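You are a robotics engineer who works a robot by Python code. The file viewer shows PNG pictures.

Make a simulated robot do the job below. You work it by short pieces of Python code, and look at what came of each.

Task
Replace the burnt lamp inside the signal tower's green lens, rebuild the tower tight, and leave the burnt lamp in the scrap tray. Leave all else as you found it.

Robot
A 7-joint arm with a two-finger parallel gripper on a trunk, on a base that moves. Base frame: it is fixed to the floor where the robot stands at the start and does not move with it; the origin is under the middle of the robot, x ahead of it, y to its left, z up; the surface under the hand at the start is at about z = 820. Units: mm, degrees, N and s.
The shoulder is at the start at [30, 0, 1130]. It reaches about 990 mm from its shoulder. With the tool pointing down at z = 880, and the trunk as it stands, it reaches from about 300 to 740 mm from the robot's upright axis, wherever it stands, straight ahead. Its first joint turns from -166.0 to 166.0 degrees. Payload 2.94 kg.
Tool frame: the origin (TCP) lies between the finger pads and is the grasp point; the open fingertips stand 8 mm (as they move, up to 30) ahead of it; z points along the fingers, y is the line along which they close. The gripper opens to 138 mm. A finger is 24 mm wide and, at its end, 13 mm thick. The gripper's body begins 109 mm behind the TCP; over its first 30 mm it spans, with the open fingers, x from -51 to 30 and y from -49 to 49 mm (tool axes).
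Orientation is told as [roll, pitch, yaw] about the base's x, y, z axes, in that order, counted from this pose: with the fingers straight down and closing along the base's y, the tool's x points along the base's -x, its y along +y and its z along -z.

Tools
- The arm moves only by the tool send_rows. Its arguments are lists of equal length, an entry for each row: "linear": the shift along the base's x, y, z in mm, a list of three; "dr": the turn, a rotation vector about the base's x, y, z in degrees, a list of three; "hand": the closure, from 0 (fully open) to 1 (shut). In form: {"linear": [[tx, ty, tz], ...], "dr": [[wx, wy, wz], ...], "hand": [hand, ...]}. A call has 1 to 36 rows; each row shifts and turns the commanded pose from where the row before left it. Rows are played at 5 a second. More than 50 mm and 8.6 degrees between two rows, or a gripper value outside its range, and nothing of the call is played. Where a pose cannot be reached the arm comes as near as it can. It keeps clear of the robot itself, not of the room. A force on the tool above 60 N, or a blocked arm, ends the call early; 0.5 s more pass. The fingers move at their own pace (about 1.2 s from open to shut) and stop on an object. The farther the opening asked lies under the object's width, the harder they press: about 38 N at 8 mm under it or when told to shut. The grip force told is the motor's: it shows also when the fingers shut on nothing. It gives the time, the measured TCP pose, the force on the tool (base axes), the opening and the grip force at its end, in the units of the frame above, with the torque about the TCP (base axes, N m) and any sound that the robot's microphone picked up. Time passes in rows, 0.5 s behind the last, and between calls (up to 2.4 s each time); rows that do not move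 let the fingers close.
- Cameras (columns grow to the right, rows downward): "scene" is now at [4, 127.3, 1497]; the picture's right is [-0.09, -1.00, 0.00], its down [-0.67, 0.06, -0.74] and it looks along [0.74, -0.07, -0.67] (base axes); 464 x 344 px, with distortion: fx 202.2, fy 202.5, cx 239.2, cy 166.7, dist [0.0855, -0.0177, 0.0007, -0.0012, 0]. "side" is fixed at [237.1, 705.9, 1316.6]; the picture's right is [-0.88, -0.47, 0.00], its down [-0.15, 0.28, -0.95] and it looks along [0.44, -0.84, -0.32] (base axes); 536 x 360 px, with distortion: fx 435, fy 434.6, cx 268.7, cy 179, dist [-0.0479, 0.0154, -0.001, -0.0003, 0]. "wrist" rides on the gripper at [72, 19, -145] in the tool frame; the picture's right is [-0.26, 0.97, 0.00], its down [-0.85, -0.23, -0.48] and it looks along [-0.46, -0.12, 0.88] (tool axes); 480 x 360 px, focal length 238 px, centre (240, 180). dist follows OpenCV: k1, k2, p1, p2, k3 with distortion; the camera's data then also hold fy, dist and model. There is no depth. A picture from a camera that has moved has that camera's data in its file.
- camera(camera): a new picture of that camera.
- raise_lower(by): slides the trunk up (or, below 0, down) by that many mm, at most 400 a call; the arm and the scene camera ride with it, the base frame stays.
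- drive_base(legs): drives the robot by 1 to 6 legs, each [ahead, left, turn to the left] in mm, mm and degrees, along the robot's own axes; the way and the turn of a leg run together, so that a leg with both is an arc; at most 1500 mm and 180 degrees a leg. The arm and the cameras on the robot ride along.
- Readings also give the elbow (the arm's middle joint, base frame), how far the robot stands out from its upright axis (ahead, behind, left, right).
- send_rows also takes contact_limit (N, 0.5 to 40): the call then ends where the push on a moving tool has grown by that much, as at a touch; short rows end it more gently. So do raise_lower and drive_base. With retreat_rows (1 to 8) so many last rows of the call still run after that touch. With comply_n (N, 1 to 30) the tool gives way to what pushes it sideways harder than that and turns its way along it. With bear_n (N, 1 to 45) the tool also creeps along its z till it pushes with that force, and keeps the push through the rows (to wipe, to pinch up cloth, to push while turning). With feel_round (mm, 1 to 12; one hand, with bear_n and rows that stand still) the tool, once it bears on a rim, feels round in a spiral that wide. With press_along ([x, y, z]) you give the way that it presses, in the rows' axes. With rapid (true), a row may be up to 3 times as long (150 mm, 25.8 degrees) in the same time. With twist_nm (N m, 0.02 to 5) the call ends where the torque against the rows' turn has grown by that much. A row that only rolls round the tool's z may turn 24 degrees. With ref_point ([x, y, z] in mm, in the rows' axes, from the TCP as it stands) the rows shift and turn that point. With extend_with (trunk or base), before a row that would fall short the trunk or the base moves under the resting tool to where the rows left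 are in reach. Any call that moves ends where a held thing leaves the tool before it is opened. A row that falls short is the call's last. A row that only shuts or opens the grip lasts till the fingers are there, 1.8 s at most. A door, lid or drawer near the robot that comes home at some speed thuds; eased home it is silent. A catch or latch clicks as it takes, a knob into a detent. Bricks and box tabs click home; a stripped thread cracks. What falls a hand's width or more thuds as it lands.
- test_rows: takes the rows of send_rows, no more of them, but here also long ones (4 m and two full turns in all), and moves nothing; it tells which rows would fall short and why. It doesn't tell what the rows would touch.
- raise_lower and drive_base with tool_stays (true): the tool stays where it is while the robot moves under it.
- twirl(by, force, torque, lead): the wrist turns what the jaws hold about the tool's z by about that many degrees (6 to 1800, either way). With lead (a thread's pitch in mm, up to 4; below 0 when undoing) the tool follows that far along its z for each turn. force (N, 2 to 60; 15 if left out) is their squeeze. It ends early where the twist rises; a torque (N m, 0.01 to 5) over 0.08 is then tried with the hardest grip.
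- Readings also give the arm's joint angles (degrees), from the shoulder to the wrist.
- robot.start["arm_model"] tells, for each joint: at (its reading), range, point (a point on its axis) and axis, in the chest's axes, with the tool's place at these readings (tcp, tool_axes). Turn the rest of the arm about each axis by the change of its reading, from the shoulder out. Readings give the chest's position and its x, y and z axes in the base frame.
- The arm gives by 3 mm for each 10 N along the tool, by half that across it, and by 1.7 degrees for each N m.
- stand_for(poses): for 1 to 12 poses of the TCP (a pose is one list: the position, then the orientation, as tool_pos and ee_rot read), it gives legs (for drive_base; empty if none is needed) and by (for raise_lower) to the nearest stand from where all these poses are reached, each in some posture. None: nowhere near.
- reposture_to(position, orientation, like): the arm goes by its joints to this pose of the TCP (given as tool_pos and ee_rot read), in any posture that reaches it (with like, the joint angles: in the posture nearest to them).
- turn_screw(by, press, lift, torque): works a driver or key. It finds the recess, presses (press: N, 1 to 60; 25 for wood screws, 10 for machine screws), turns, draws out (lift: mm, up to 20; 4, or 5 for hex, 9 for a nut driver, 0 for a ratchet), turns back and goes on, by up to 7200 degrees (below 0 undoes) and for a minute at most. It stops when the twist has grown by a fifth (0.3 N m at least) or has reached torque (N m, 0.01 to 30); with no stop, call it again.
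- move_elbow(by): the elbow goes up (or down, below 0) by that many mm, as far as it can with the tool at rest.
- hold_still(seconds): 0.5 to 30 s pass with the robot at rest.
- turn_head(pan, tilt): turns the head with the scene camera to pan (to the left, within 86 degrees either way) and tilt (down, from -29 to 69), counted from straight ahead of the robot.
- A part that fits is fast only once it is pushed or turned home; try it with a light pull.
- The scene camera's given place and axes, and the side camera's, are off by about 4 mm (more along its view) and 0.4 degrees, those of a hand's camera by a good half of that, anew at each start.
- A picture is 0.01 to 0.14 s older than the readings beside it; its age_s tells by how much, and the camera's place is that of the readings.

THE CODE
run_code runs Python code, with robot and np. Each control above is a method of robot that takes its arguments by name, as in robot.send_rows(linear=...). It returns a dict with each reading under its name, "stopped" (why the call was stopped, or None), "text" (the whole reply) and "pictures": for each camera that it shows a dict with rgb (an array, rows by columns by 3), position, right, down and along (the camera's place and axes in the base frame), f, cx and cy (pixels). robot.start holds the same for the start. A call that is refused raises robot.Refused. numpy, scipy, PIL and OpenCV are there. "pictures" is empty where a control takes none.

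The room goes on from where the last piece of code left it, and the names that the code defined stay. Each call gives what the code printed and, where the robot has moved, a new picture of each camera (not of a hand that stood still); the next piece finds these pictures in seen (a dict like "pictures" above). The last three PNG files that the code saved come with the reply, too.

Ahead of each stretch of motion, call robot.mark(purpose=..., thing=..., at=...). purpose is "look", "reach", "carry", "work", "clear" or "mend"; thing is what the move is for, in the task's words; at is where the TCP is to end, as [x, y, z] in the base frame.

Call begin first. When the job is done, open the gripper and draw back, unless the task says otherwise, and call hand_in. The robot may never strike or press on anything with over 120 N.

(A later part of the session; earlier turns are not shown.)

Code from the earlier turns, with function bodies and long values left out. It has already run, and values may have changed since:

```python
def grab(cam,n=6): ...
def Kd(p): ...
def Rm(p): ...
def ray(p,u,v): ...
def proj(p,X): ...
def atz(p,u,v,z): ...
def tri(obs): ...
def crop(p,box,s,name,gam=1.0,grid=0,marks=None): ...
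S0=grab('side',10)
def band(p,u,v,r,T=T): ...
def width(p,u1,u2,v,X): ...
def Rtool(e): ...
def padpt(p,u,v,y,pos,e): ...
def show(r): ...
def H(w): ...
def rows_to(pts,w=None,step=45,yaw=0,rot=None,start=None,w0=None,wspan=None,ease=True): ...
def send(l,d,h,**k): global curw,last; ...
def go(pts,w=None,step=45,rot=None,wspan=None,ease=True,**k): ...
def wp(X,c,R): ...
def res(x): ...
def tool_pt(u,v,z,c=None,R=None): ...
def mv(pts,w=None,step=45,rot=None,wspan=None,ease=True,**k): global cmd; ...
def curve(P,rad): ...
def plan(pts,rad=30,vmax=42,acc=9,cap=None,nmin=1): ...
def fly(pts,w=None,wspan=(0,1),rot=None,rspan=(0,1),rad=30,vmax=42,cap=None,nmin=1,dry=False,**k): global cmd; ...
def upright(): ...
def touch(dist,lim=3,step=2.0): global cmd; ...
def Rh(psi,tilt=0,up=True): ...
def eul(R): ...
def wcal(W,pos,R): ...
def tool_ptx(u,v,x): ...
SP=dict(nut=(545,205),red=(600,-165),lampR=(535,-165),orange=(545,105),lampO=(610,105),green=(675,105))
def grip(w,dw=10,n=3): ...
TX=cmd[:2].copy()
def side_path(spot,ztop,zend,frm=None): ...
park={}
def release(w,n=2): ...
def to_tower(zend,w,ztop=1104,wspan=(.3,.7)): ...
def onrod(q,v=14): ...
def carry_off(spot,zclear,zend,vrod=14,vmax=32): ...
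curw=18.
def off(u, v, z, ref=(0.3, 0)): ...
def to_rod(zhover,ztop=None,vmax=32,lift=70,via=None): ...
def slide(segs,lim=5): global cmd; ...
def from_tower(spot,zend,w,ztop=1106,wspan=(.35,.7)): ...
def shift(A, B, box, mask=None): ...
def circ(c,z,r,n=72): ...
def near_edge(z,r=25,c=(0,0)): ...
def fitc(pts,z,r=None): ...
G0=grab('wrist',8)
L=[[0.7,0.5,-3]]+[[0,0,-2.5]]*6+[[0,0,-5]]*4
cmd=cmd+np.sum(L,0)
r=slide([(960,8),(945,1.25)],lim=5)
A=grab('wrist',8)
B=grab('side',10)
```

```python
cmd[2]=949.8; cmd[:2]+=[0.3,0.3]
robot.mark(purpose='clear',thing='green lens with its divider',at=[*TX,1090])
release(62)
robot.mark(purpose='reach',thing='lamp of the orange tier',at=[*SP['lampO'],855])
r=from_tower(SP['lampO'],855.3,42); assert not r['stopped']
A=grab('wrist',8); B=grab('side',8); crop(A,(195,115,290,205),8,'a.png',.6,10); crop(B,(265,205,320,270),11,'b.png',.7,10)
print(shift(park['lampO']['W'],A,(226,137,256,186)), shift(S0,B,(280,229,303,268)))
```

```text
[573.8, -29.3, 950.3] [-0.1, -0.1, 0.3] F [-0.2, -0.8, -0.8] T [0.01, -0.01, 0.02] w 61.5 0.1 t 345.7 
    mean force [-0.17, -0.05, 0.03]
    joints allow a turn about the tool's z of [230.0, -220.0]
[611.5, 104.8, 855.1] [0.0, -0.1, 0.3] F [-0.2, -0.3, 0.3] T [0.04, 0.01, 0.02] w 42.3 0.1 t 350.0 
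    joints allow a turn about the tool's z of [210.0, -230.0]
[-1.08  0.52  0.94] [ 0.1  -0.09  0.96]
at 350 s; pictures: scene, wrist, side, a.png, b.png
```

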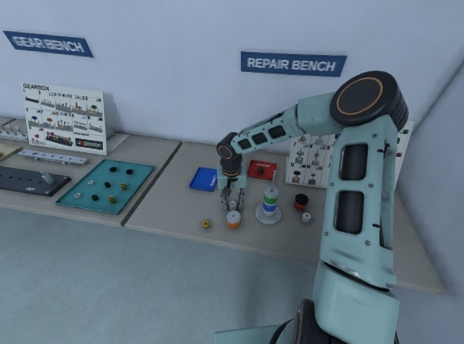

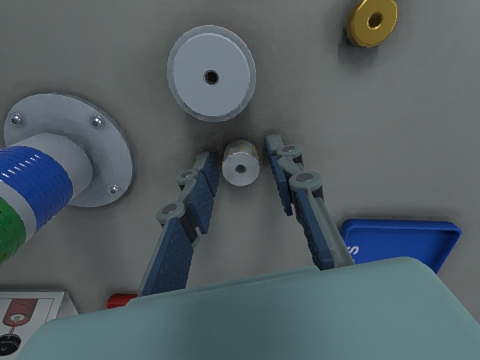

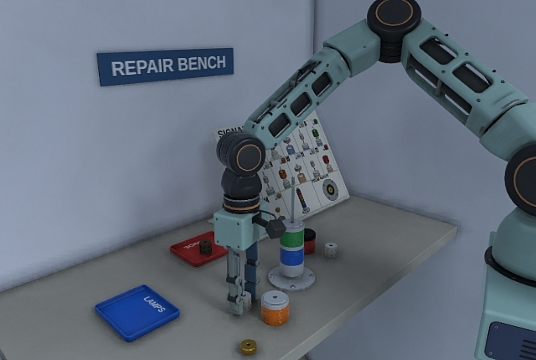

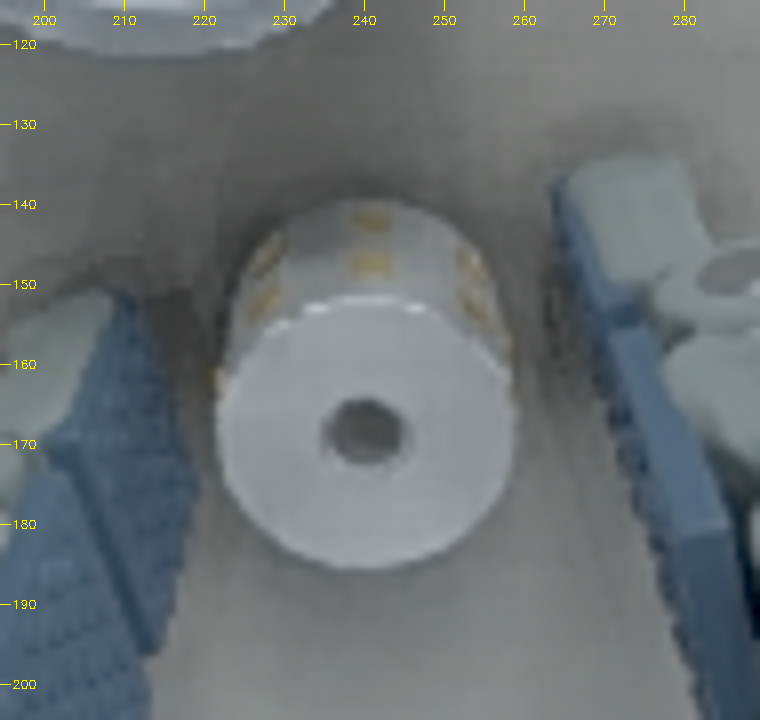

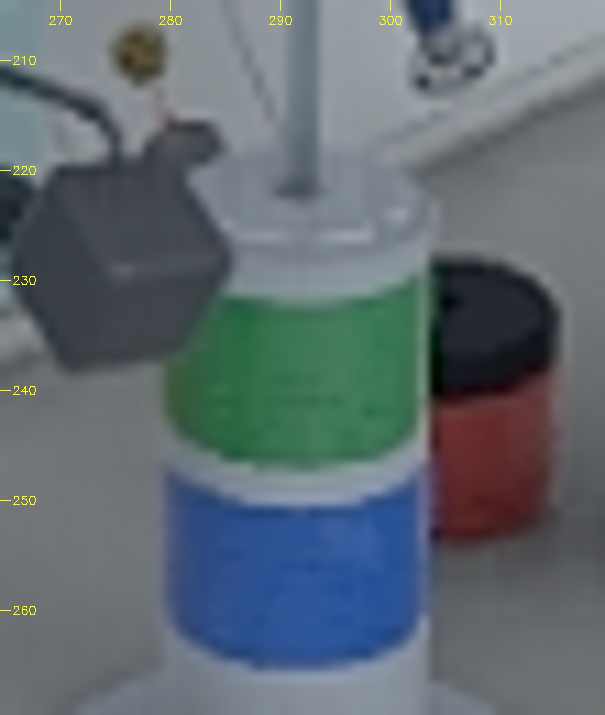

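```python
def grip_at(d,w,dw=10):
    return send([[d[0],d[1],0]]+[[0,0,0]]*3,[[0,0,0]]*4,[H(w+6),H(w-dw),H(w-dw),H(w-dw)])
r=grip_at([-.8,-.6],28); assert 26<r['grip_width']<30
G0=grab('wrist',8)
robot.mark(purpose='carry',thing='lamp of the orange tier, back on to the rod',at=[*TX,988])
r=fly([[cmd[0],cmd[1],1108],[*TX,1108],[*TX,1092]],rad=[60,14],vmax=22); assert not r['stopped']
A=grab('wrist',8); B=grab('side',8); crop(A,(190,90,300,200),8,'a.png',.6,10); crop(B,(260,130,330,200),10,'b.png',.7,10)
print(shift(G0,A,(228,145,254,183)))
```

```text
[610.2, 104.8, 853.8] [0.0, -0.1, 0.3] F [-0.4, -0.6, 0.8] T [0.01, 0.01, 0.03] w 27.9 32.7 t 351.1 
    mean force [0.11, 0.31, 0.31]
    joints allow a turn about the tool's z of [210.0, -230.0]
[573.3, -30.1, 1091.6] [0.0, -0.1, 0.3] F [0.3, 0.0, -1.0] T [0.01, 0.0, 0.01] w 27.9 32.6 t 355.5 
    joints allow a turn about the tool's z of [170.0, -220.0]
[-0.64 -0.33  0.09]
at 356 s; pictures: scene, wrist, side, a.png, b.png
```

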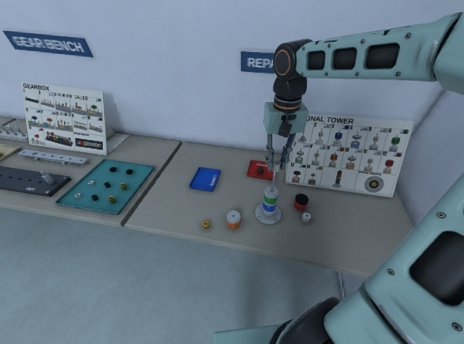

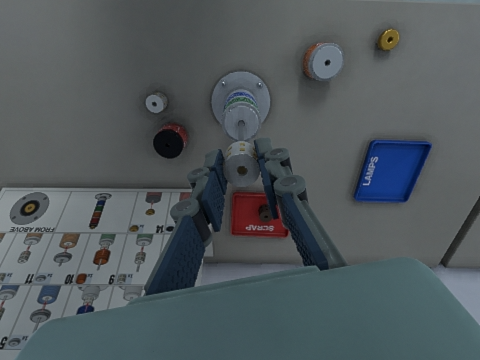

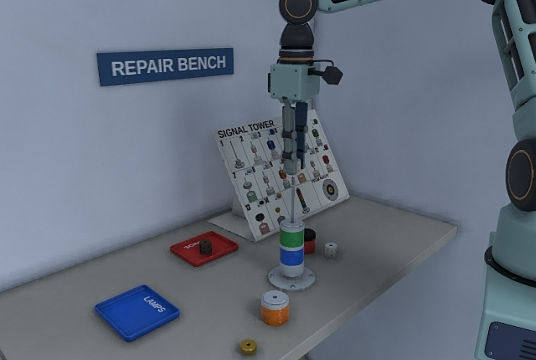

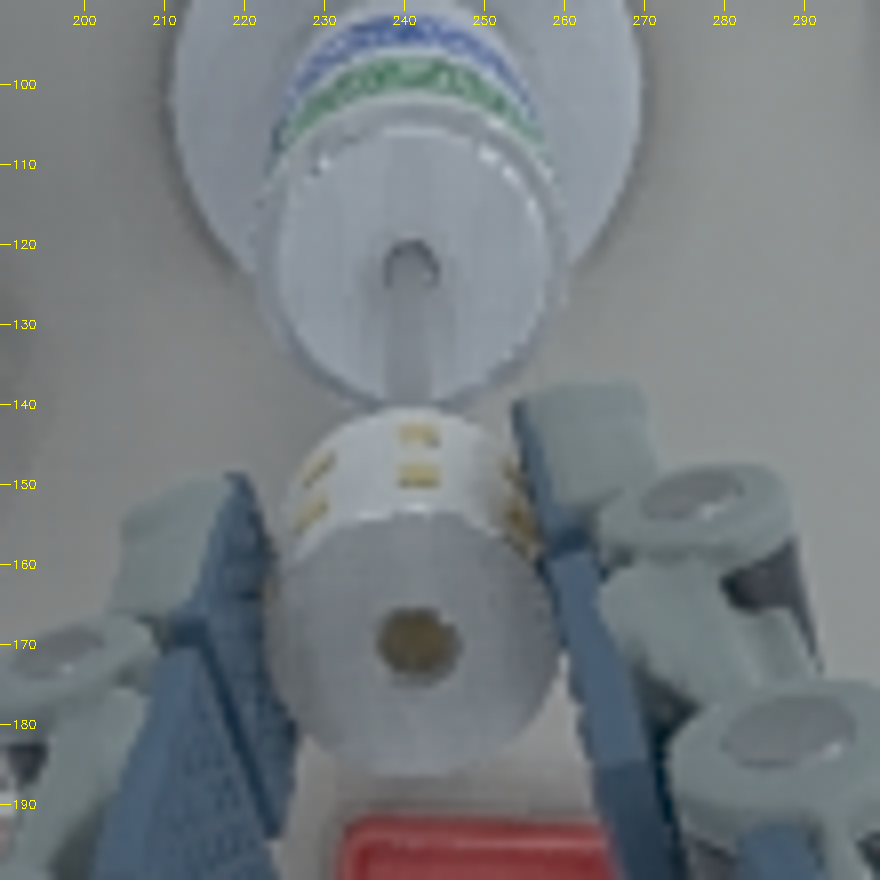

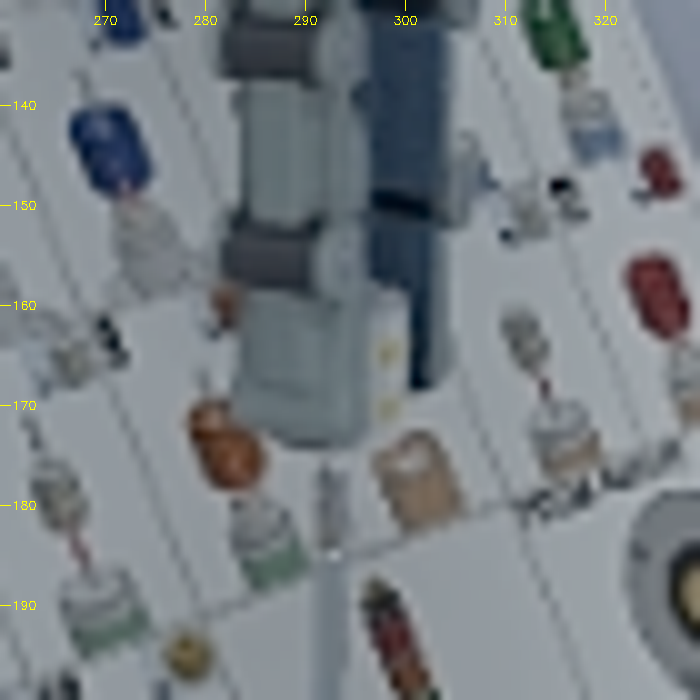

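```python
r=slide([(1080,2.4),(994,8),(981,1.3)])
A=grab('wrist',8); B=grab('side',8); crop(A,(190,110,300,240),7,'a.png',.6,10); crop(B,(260,180,330,260),9,'b.png',.7,10)
```

```text
[572.0, -30.3, 1000.4] [0.0, -0.2, 0.2] F [0.2, 1.1, 0.5] T [0.02, -0.01, 0.0] w 27.9 32.4 t 360.6 stopped in row 17: the force on the tool changed by as much as was asked; the commanded pose now lies on the row's line, as far along as the tool got
    joints allow a turn about the tool's z of [170.0, -230.0]
    stopped in row 17 the force on the tool changed by as much as was asked; the commanded pose now lies on the row's line, as far along as the tool got
row 17 ends at z 992.7
at 361 s; pictures: scene, wrist, side, a.png, b.png
```

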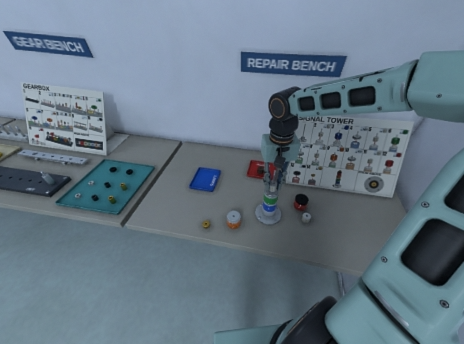

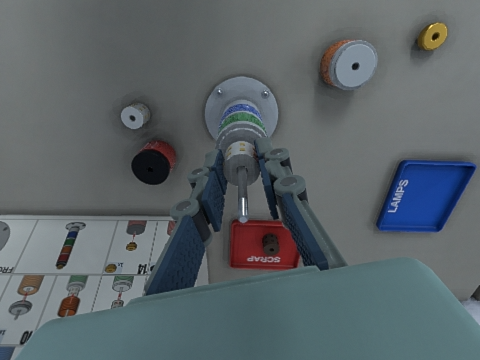

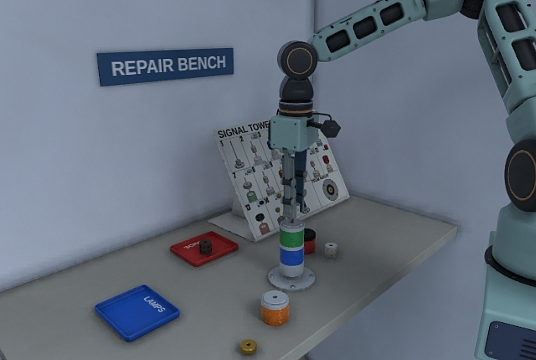

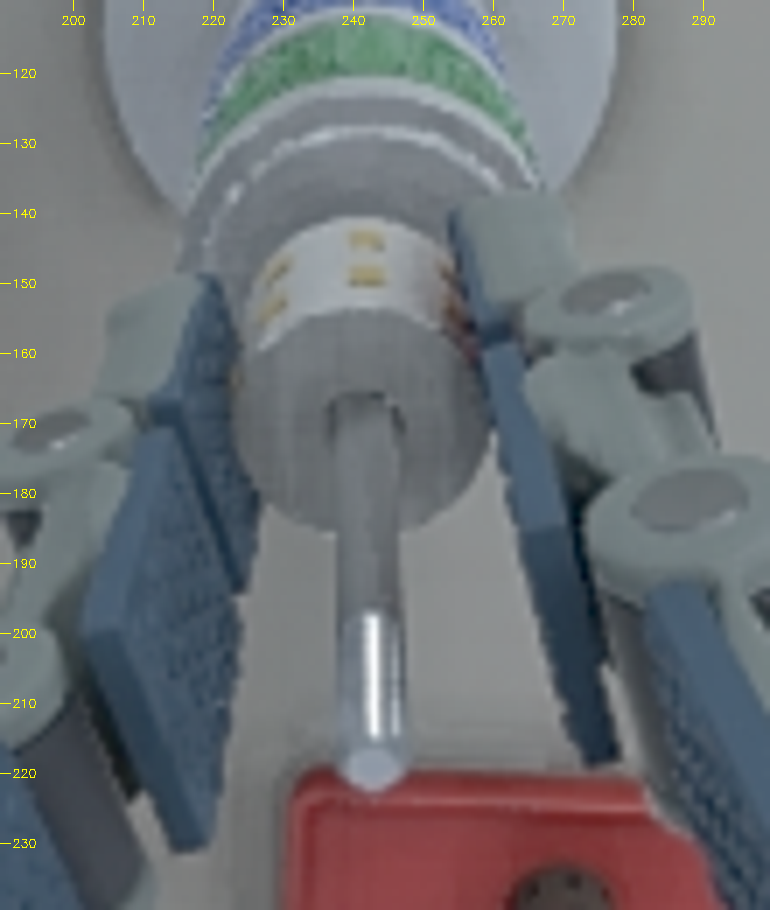

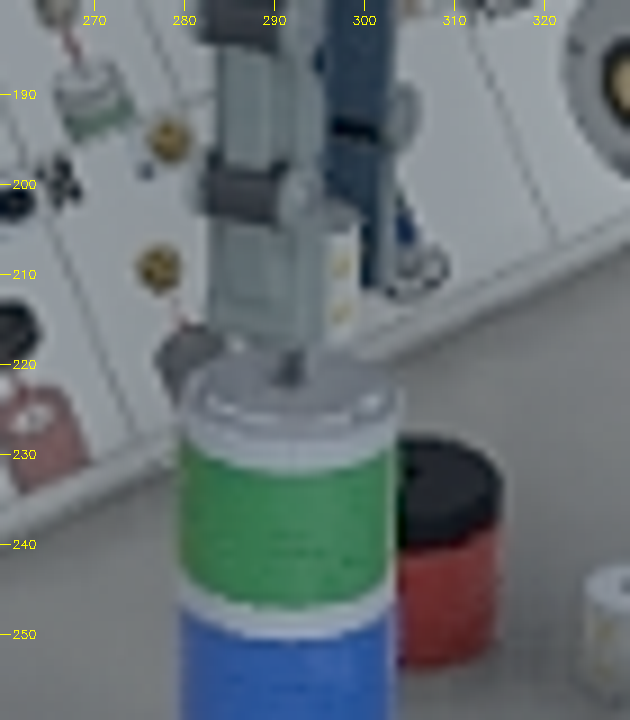

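```python
cmd=np.array([TX[0]-1.0,TX[1]-.6,1000.])
L=[[.6,.4,-2.5],[.4,.2,-2.5]]+[[0,0,-1.3]]*10
r=send(L,[[0,0,0]]*len(L),[H(curw)]*len(L),contact_limit=5); cmd=np.array([*TX,r['tool_pos'][2]-.5])
A=grab('wrist',8); B=grab('side',8); crop(A,(190,110,300,240),7,'a.png',.6,10); crop(B,(260,180,330,260),9,'b.png',.7,10)
```

```text
[573.9, -30.0, 987.2] [0.0, -0.2, 0.3] F [-0.1, -0.1, 0.6] T [-0.01, 0.0, 0.02] w 27.9 33.0 t 363.3 stopped in row 11: the force on the tool changed by as much as was asked; the commanded pose now lies on the row's line, as far along as the tool got
    joints allow a turn about the tool's z of [170.0, -230.0]
    stopped in row 11 the force on the tool changed by as much as was asked; the commanded pose now lies on the row's line, as far along as the tool got
at 363 s; pictures: scene, wrist, side, a.png, b.png
```

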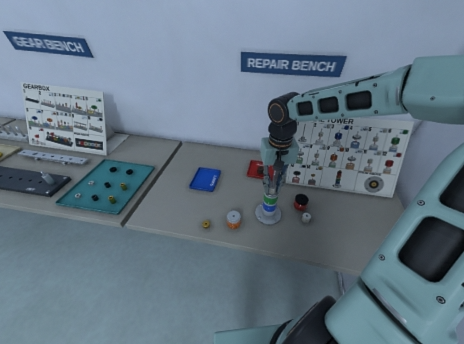

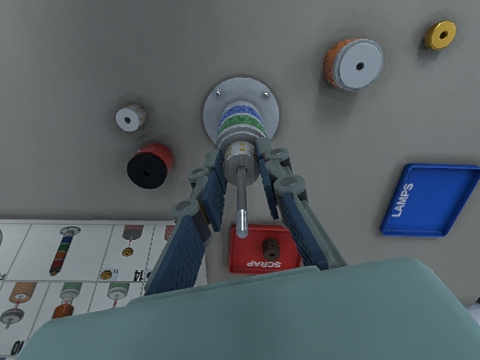

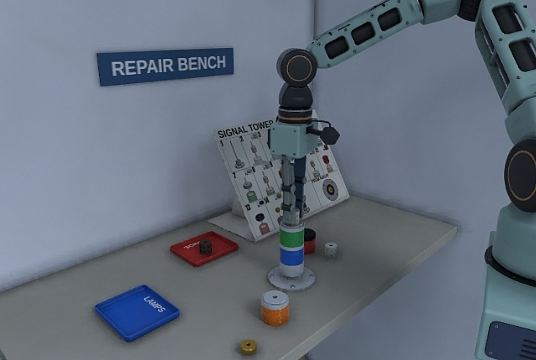

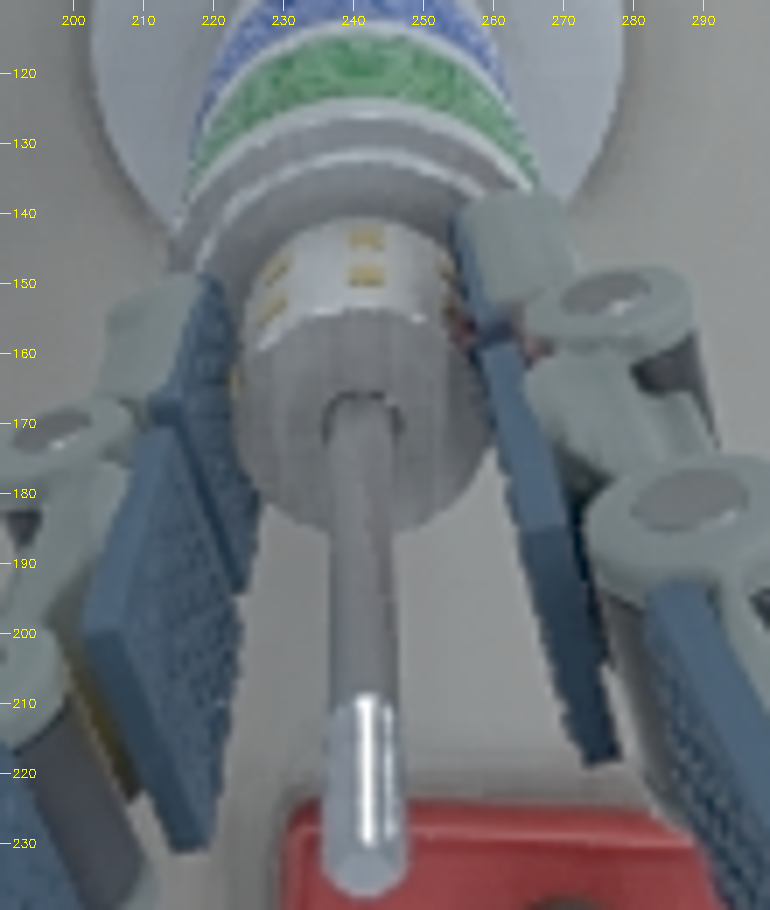

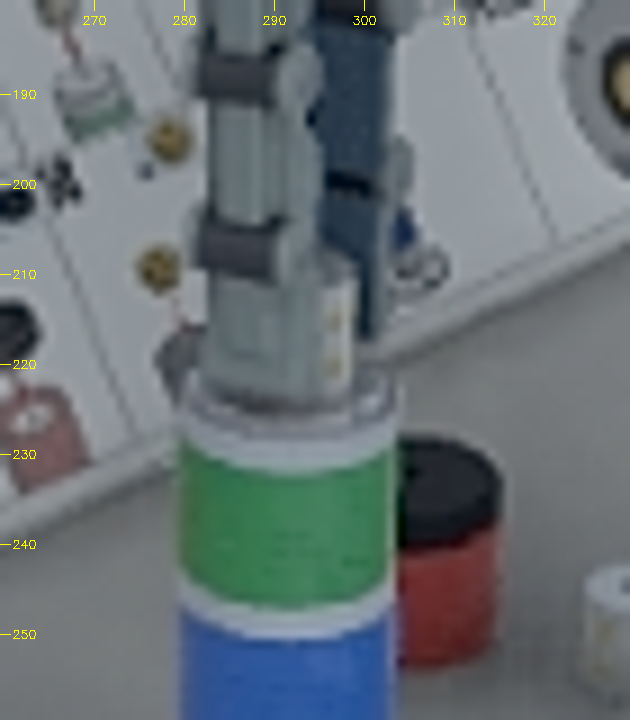

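```python
robot.mark(purpose='clear',thing='lamp of the orange tier',at=[*TX,1090])
release(42)
robot.mark(purpose='reach',thing='orange lens with its divider',at=[*SP['orange'],862])
r=from_tower(SP['orange'],862,62); assert not r['stopped']
A=grab('wrist',8); B=grab('side',8); crop(A,(180,110,310,240),6,'a.png',.6,10)
print(shift(G0 if False else park['orange']['W'],A,(230,163,252,184)),shift(park['orange']['W'],A,(218,118,264,135)))
```

```text
[573.2, -28.9, 986.2] [0.0, -0.2, 0.3] F [0.4, -0.2, 0.4] T [0.02, 0.01, 0.01] w 41.4 0.1 t 364.1 
    mean force [-0.47, -0.29, -0.04]
    joints allow a turn about the tool's z of [170.0, -230.0]
[545.5, 106.2, 861.5] [0.1, 0.0, 0.1] F [-0.2, -0.8, -0.6] T [-0.01, -0.03, 0.01] w 62.1 0.1 t 367.9 
    joints allow a turn about the tool's z of [210.0, -240.0]
[-0.6  -0.1   0.98] [-1.12 -0.9   0.89]
at 368 s; pictures: scene, wrist, side, a.png
```

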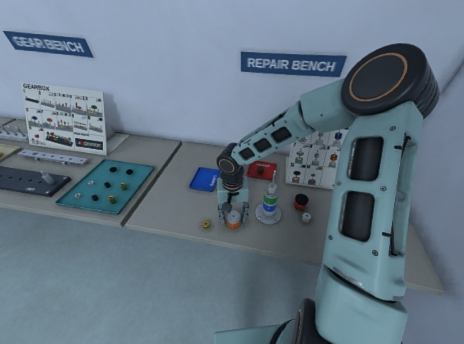

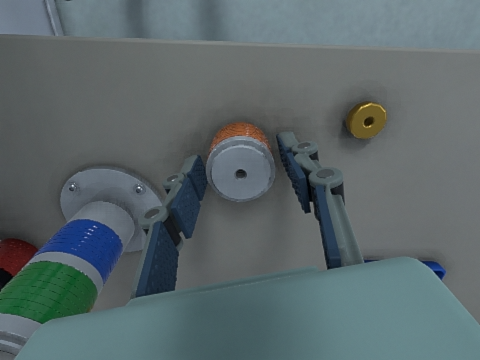

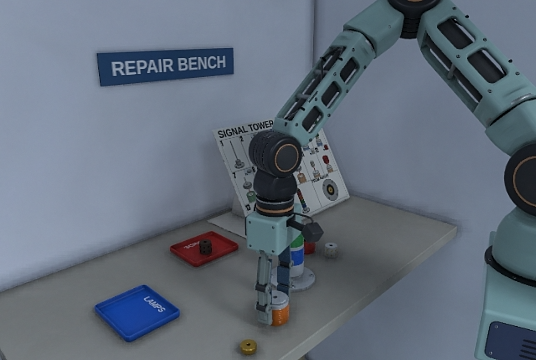

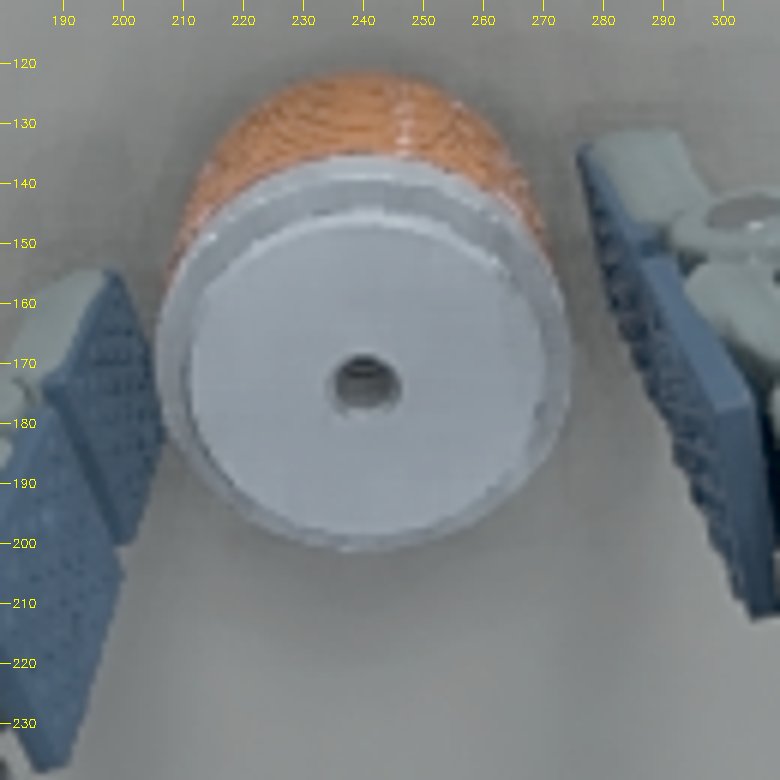

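```python
r=grip_at([-1.7,-.25],50,11); assert 48<r['grip_width']<51
cmd[0]-=0.7
G0=grab('wrist',8)
robot.mark(purpose='carry',thing='orange lens with its divider, back on to the rod',at=[*TX,991])
r=fly([[cmd[0],cmd[1],1116],[*TX,1116],[*TX,1070]],rad=[60,16],vmax=22); assert not r['stopped']
A=grab('wrist',8); B=grab('side',8); crop(A,(180,90,310,220),7,'a.png',.6,10); crop(B,(260,130,330,210),10,'b.png',.7,10)
print(shift(G0,A,(218,146,264,196)))
```

```text
[546.0, 105.6, 862.1] [0.1, -0.1, 0.1] F [-0.2, 0.5, 0.8] T [-0.03, 0.01, 0.0] w 49.6 35.7 t 368.9 
    mean force [-0.03, 0.12, 0.08]
    joints allow a turn about the tool's z of [210.0, -240.0]
[573.6, -31.8, 1070.4] [0.0, -0.1, 0.1] F [0.3, 1.0, 0.0] T [0.0, 0.0, 0.03] w 49.6 35.2 t 373.5 
    joints allow a turn about the tool's z of [170.0, -220.0]
[0.18 0.26 0.95]
at 373 s; pictures: scene, wrist, side, a.png, b.png
```

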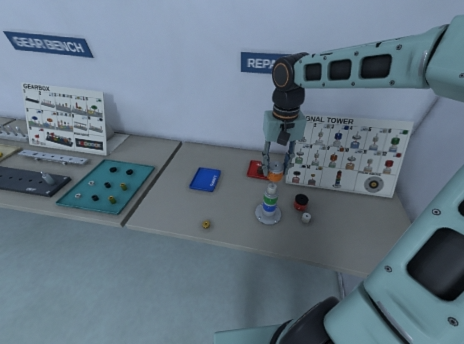

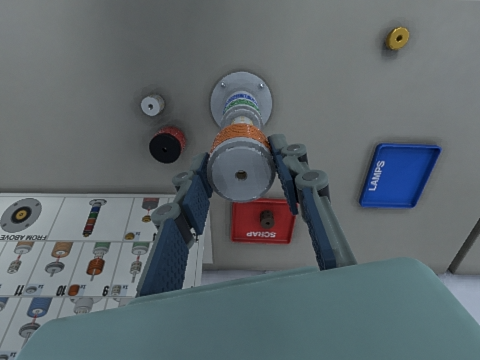

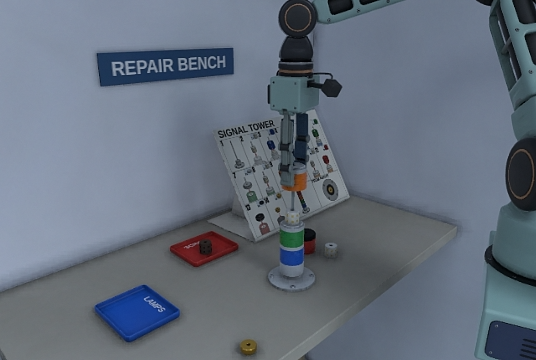

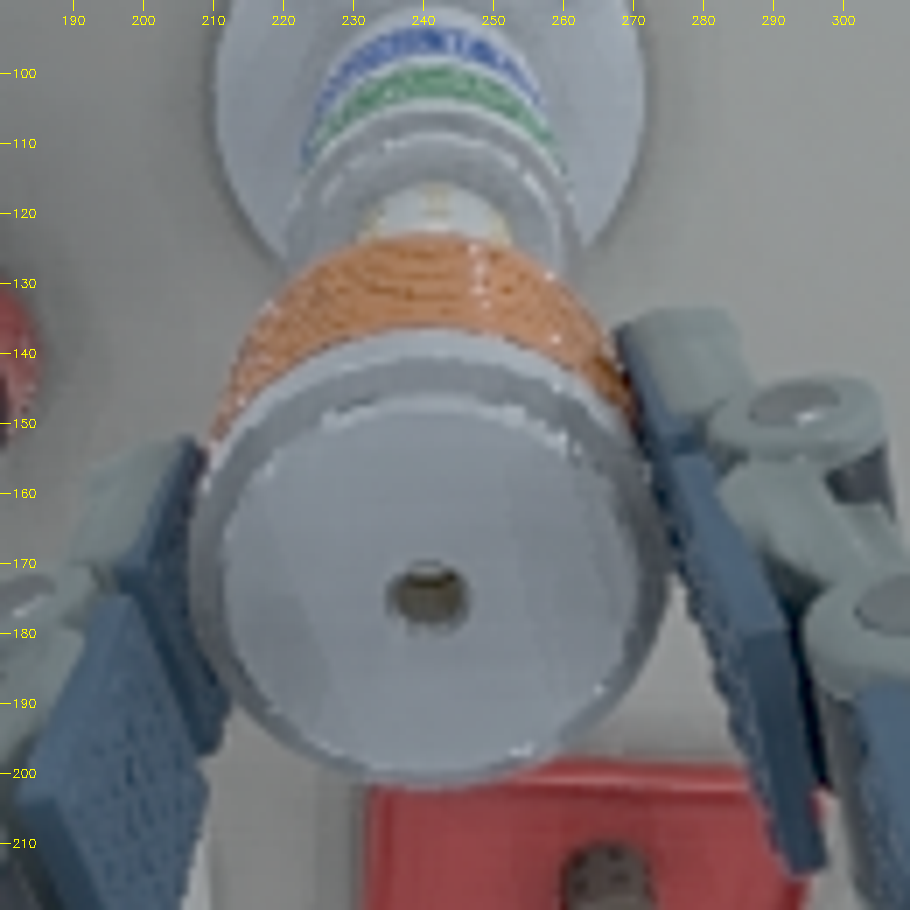

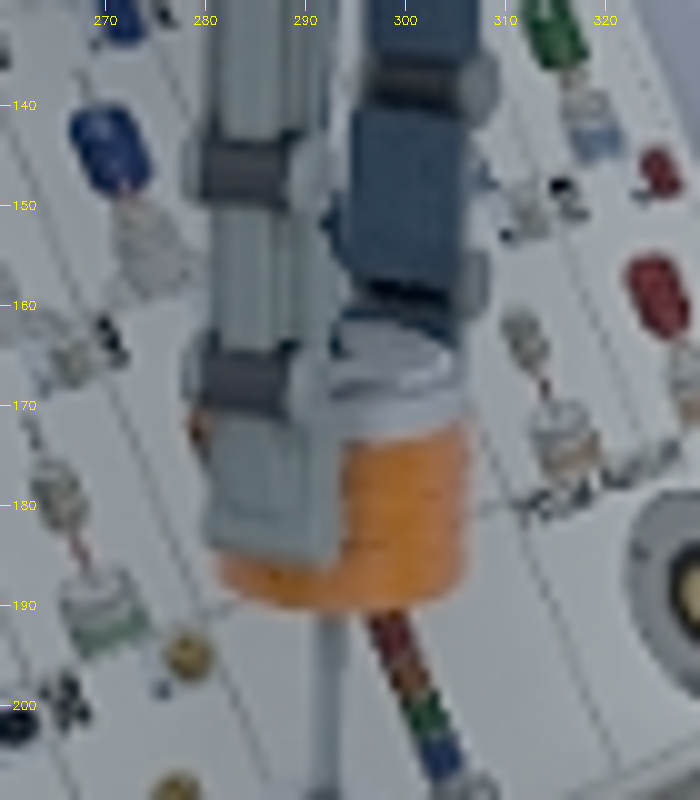

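```python
L=[[2.0,0.7,-2]]+[[0,0,-2.5]]*7+[[0,0,-5]]*4
r=send(L,[[0,0,0]]*len(L),[H(curw)]*len(L),contact_limit=4); assert not r['stopped']
cmd=cmd+np.sum(L,0)-[.7,.5,0]
A=grab('wrist',8); crop(A,(200,130,285,215),10,'a.png',.6,10); print(cmd)
```

```text
[575.9, -29.3, 1030.7] [0.0, -0.1, 0.1] F [-0.5, -0.8, -0.9] T [0.0, 0.03, 0.04] w 49.6 35.4 t 376.3 
    joints allow a turn about the tool's z of [170.0, -230.0]
[ 574.5  -29.9 1030.5]
at 376 s; pictures: scene, wrist, side, a.png
```

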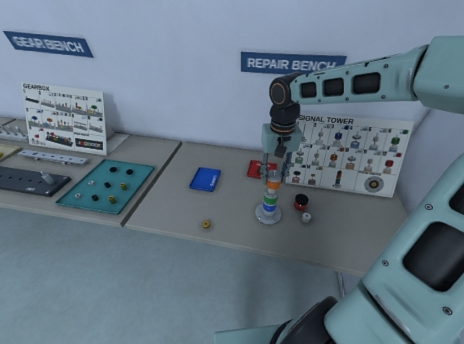

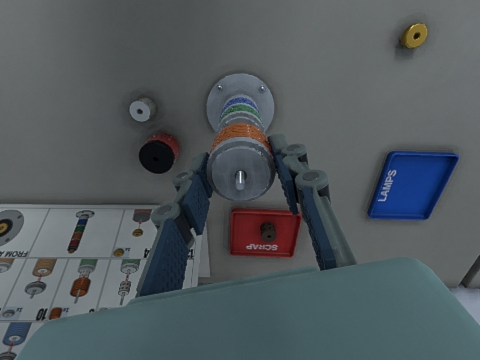

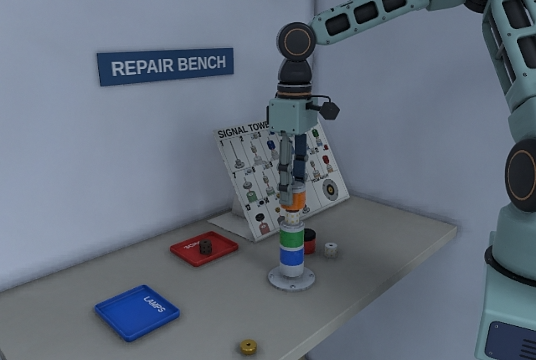

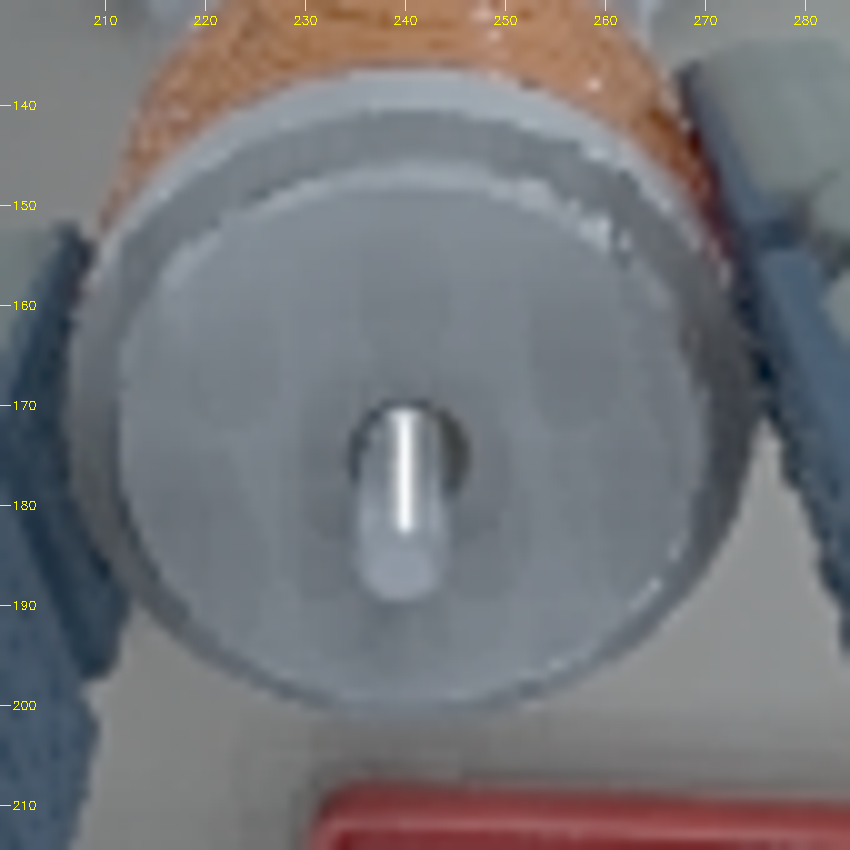

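```python
L=[[-.2,-.55,-6.5]]+[[0,0,-8]]*3+[[0,0,-1.25]]*12
r=send(L,[[0,0,0]]*len(L),[H(curw)]*len(L),contact_limit=5); cmd=np.array([cmd[0]-.2,cmd[1]-.55,r['tool_pos'][2]-.4])
A=grab('wrist',8); B=grab('side',10); crop(A,(180,100,310,230),6,'a.png',.6,10); crop(B,(265,190,320,255),13,'b.png',.7,10)
```

```text
[574.7, -30.5, 990.6] [0.0, 0.0, 0.1] F [1.1, 0.1, 0.5] T [-0.02, 0.02, -0.04] w 49.6 35.6 t 380.2 stopped in row 15: the force on the tool changed by as much as was asked; the commanded pose now lies on the row's line, as far along as the tool got
    joints allow a turn about the tool's z of [170.0, -230.0]
    stopped in row 15 the force on the tool changed by as much as was asked; the commanded pose now lies on the row's line, as far along as the tool got
at 380 s; pictures: scene, wrist, side, a.png, b.png
```

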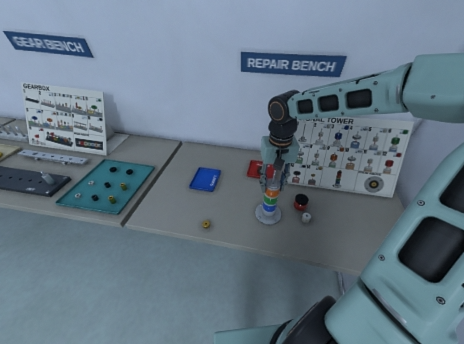

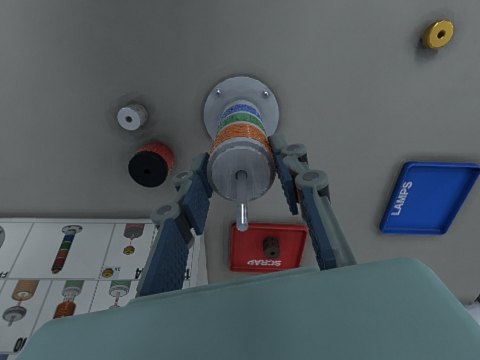

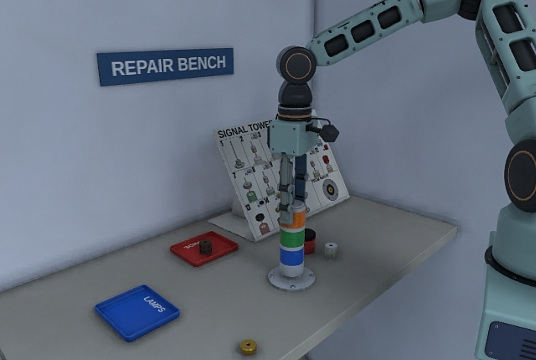

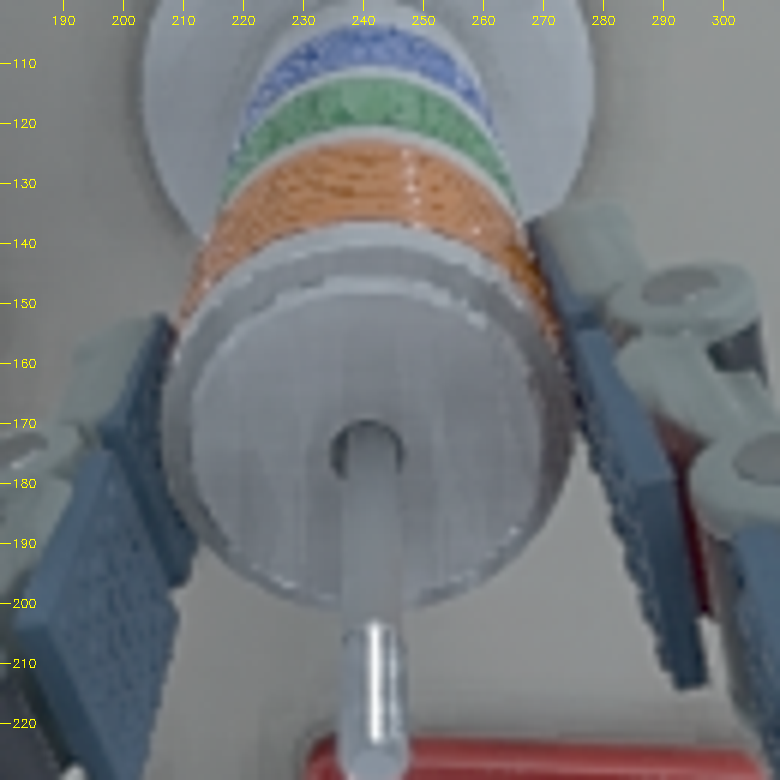

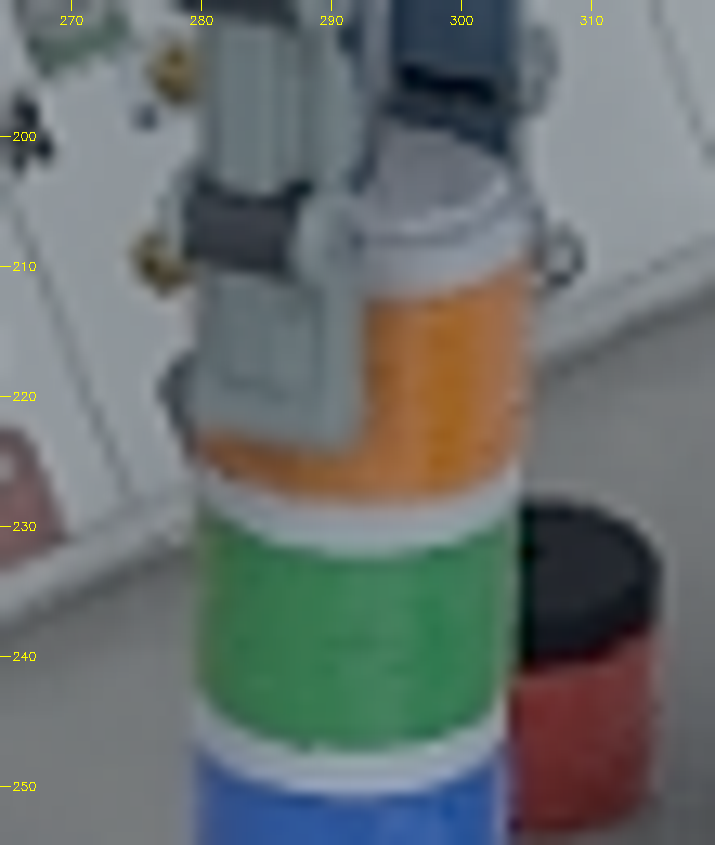

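```python
robot.mark(purpose='clear',thing='orange lens with its divider',at=[*TX,1090])
release(62)
robot.mark(purpose='reach',thing='lamp of the red tier',at=[*SP['lampR'],855])
r=from_tower(SP['lampR'],855.3,42); assert not r['stopped']
A=grab('wrist',8); B=grab('side',10); crop(A,(195,115,290,205),8,'a.png',.6,10); crop(B,(265,170,320,270),9,'b.png',.7,10)
print(shift(park['lampR']['W'],A,(226,137,256,186)), shift(S0,B,(280,210,303,235)))
```

```text
[574.0, -29.8, 990.7] [0.0, 0.0, 0.1] F [-0.2, -0.6, -0.4] T [-0.03, -0.01, 0.01] w 62.5 0.1 t 381.0 
    mean force [0.0, 0.13, -0.05]
    joints allow a turn about the tool's z of [170.0, -230.0]
[534.8, -165.3, 854.7] [-0.1, -0.1, 0.2] F [1.6, -0.7, 0.3] T [0.02, 0.05, -0.03] w 41.9 0.0 t 384.8 
    joints allow a turn about the tool's z of [250.0, -200.0]
[0.59 0.65 0.89] [ 0.09 -0.05  0.98]
at 385 s; pictures: scene, wrist, side, a.png, b.png
```

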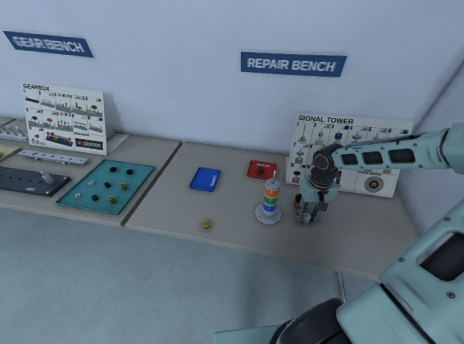

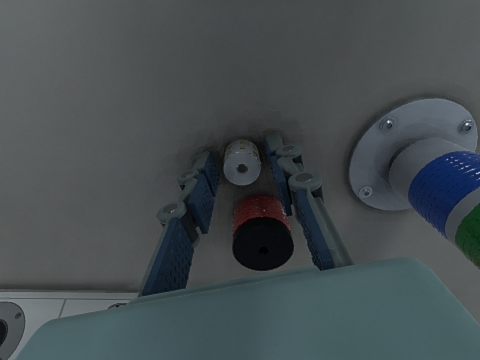

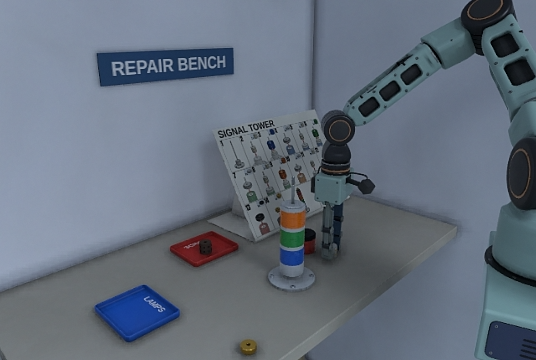

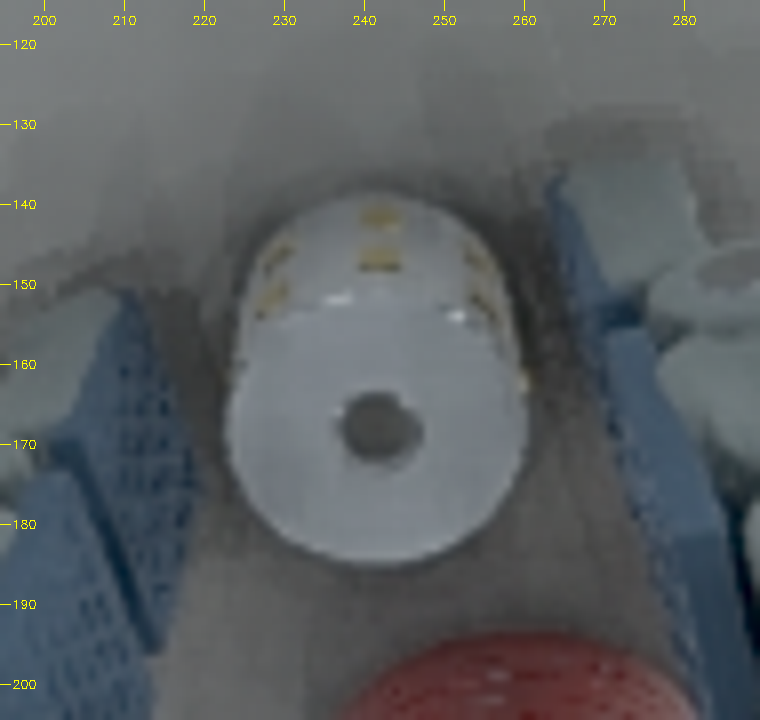

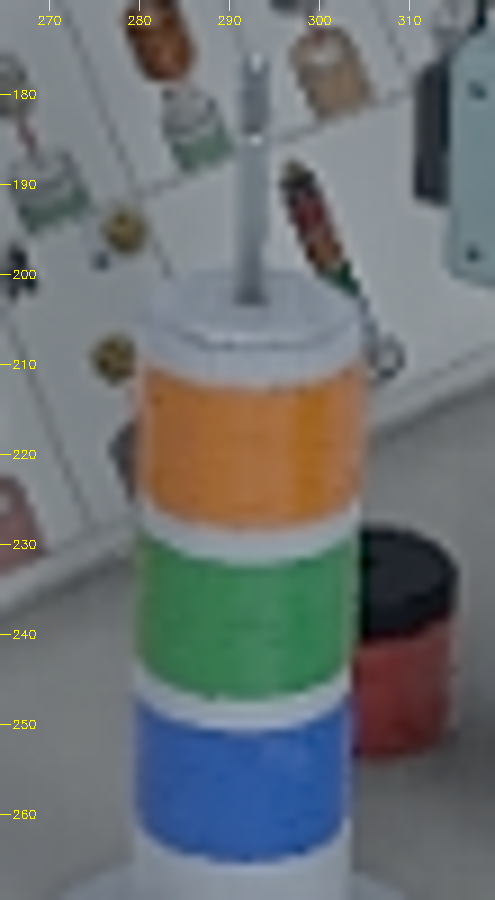

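```python
r=grip_at([-.7,.6],28); assert 26<r['grip_width']<30
G0=grab('wrist',8)
robot.mark(purpose='carry',thing='lamp of the red tier, back on to the rod',at=[*TX,1029])
r=fly([[cmd[0],cmd[1],1108],[*TX,1108],[*TX,1092]],rad=[60,14],vmax=22); assert not r['stopped']
A=grab('wrist',8); B=grab('side',8); crop(A,(190,90,300,200),8,'a.png',.6,10); crop(B,(260,130,330,200),10,'b.png',.7,10)
```

```text
[534.7, -164.8, 853.9] [-0.1, -0.1, 0.2] F [-0.3, 0.3, 0.3] T [-0.03, 0.01, -0.03] w 28.0 32.9 t 386.2 
    mean force [-0.07, 0.06, 0.13]
    joints allow a turn about the tool's z of [250.0, -200.0]
[573.9, -29.4, 1094.3] [0.3, -0.1, 0.1] F [-0.7, -0.5, -0.1] T [-0.02, 0.01, 0.0] w 28.0 32.8 t 390.7 
    joints allow a turn about the tool's z of [170.0, -220.0]
at 391 s; pictures: scene, wrist, side, a.png, b.png
```

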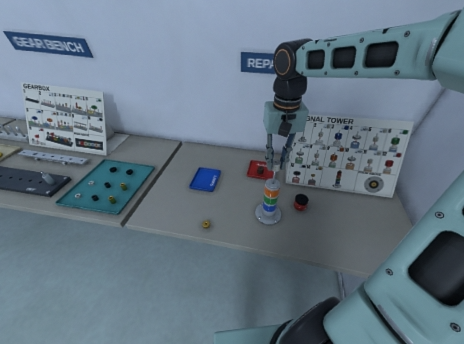

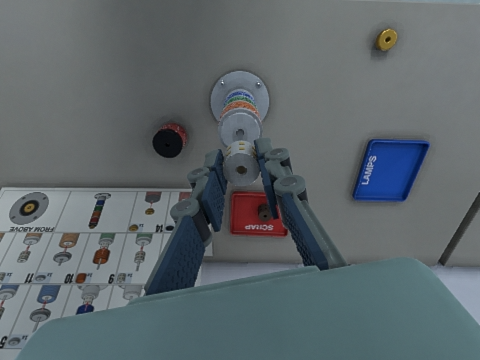

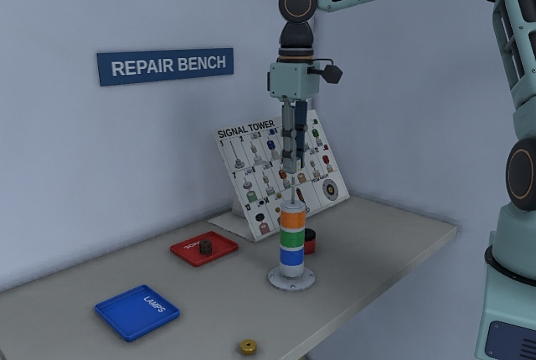

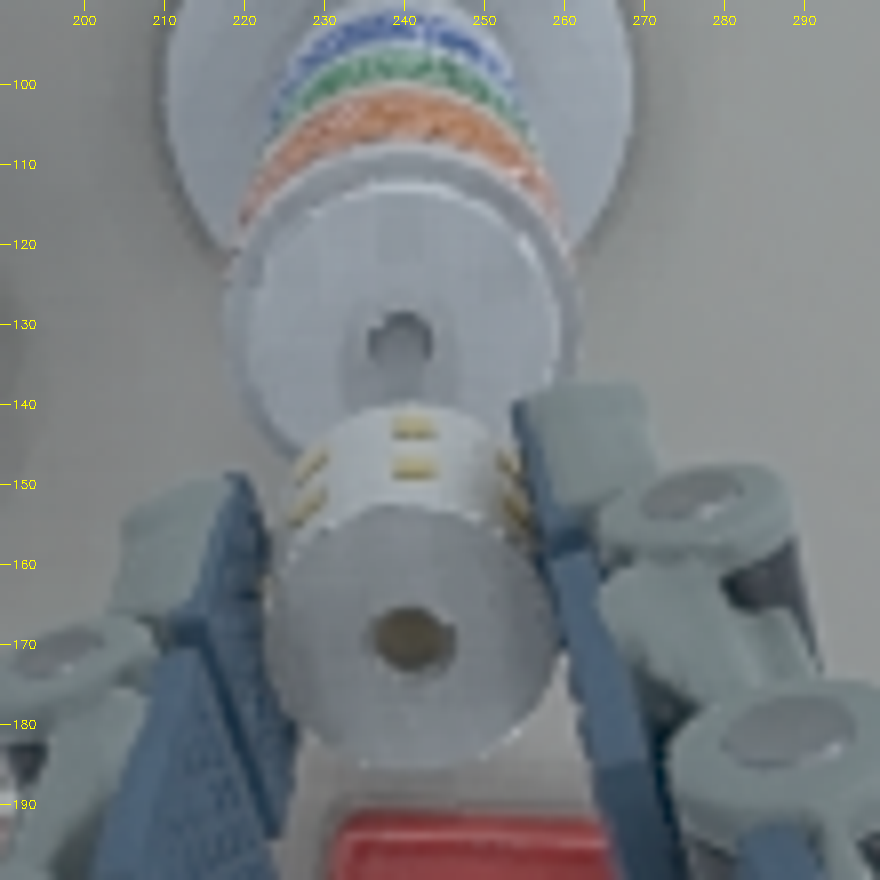

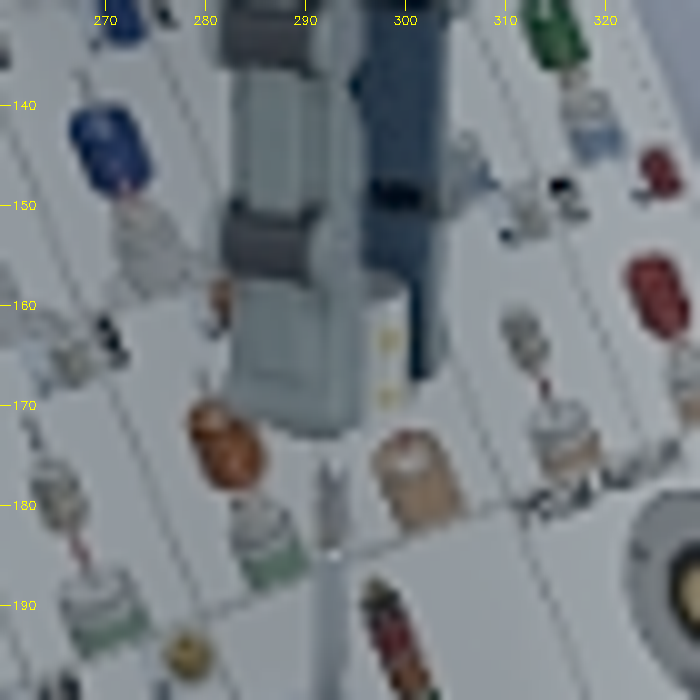

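```python
cmd[2]+=1.3
L=[[-.2,-.8,-2.5]]+[[0,0,-2.5]]*5+[[0,0,-7]]*6+[[0,0,-1.3]]*11
r=send(L,[[0,0,0]]*len(L),[H(curw)]*len(L),contact_limit=5); cmd=np.array([*TX,r['tool_pos'][2]-.4])
A=grab('wrist',8); B=grab('side',8); crop(A,(190,110,300,220),7,'a.png',.6,10); crop(B,(260,160,330,240),9,'b.png',.7,10)
```

```text
[573.6, -29.3, 1065.4] [0.2, 0.0, 0.1] F [0.3, -0.8, -0.9] T [-0.02, 0.02, 0.02] w 28.0 33.0 t 393.2 stopped in row 9: the force on the tool changed by as much as was asked; the commanded pose now lies on the row's line, as far along as the tool got
    joints allow a turn about the tool's z of [170.0, -220.0]
    stopped in row 9 the force on the tool changed by as much as was asked; the commanded pose now lies on the row's line, as far along as the tool got
at 393 s; pictures: scene, wrist, side, a.png, b.png
```

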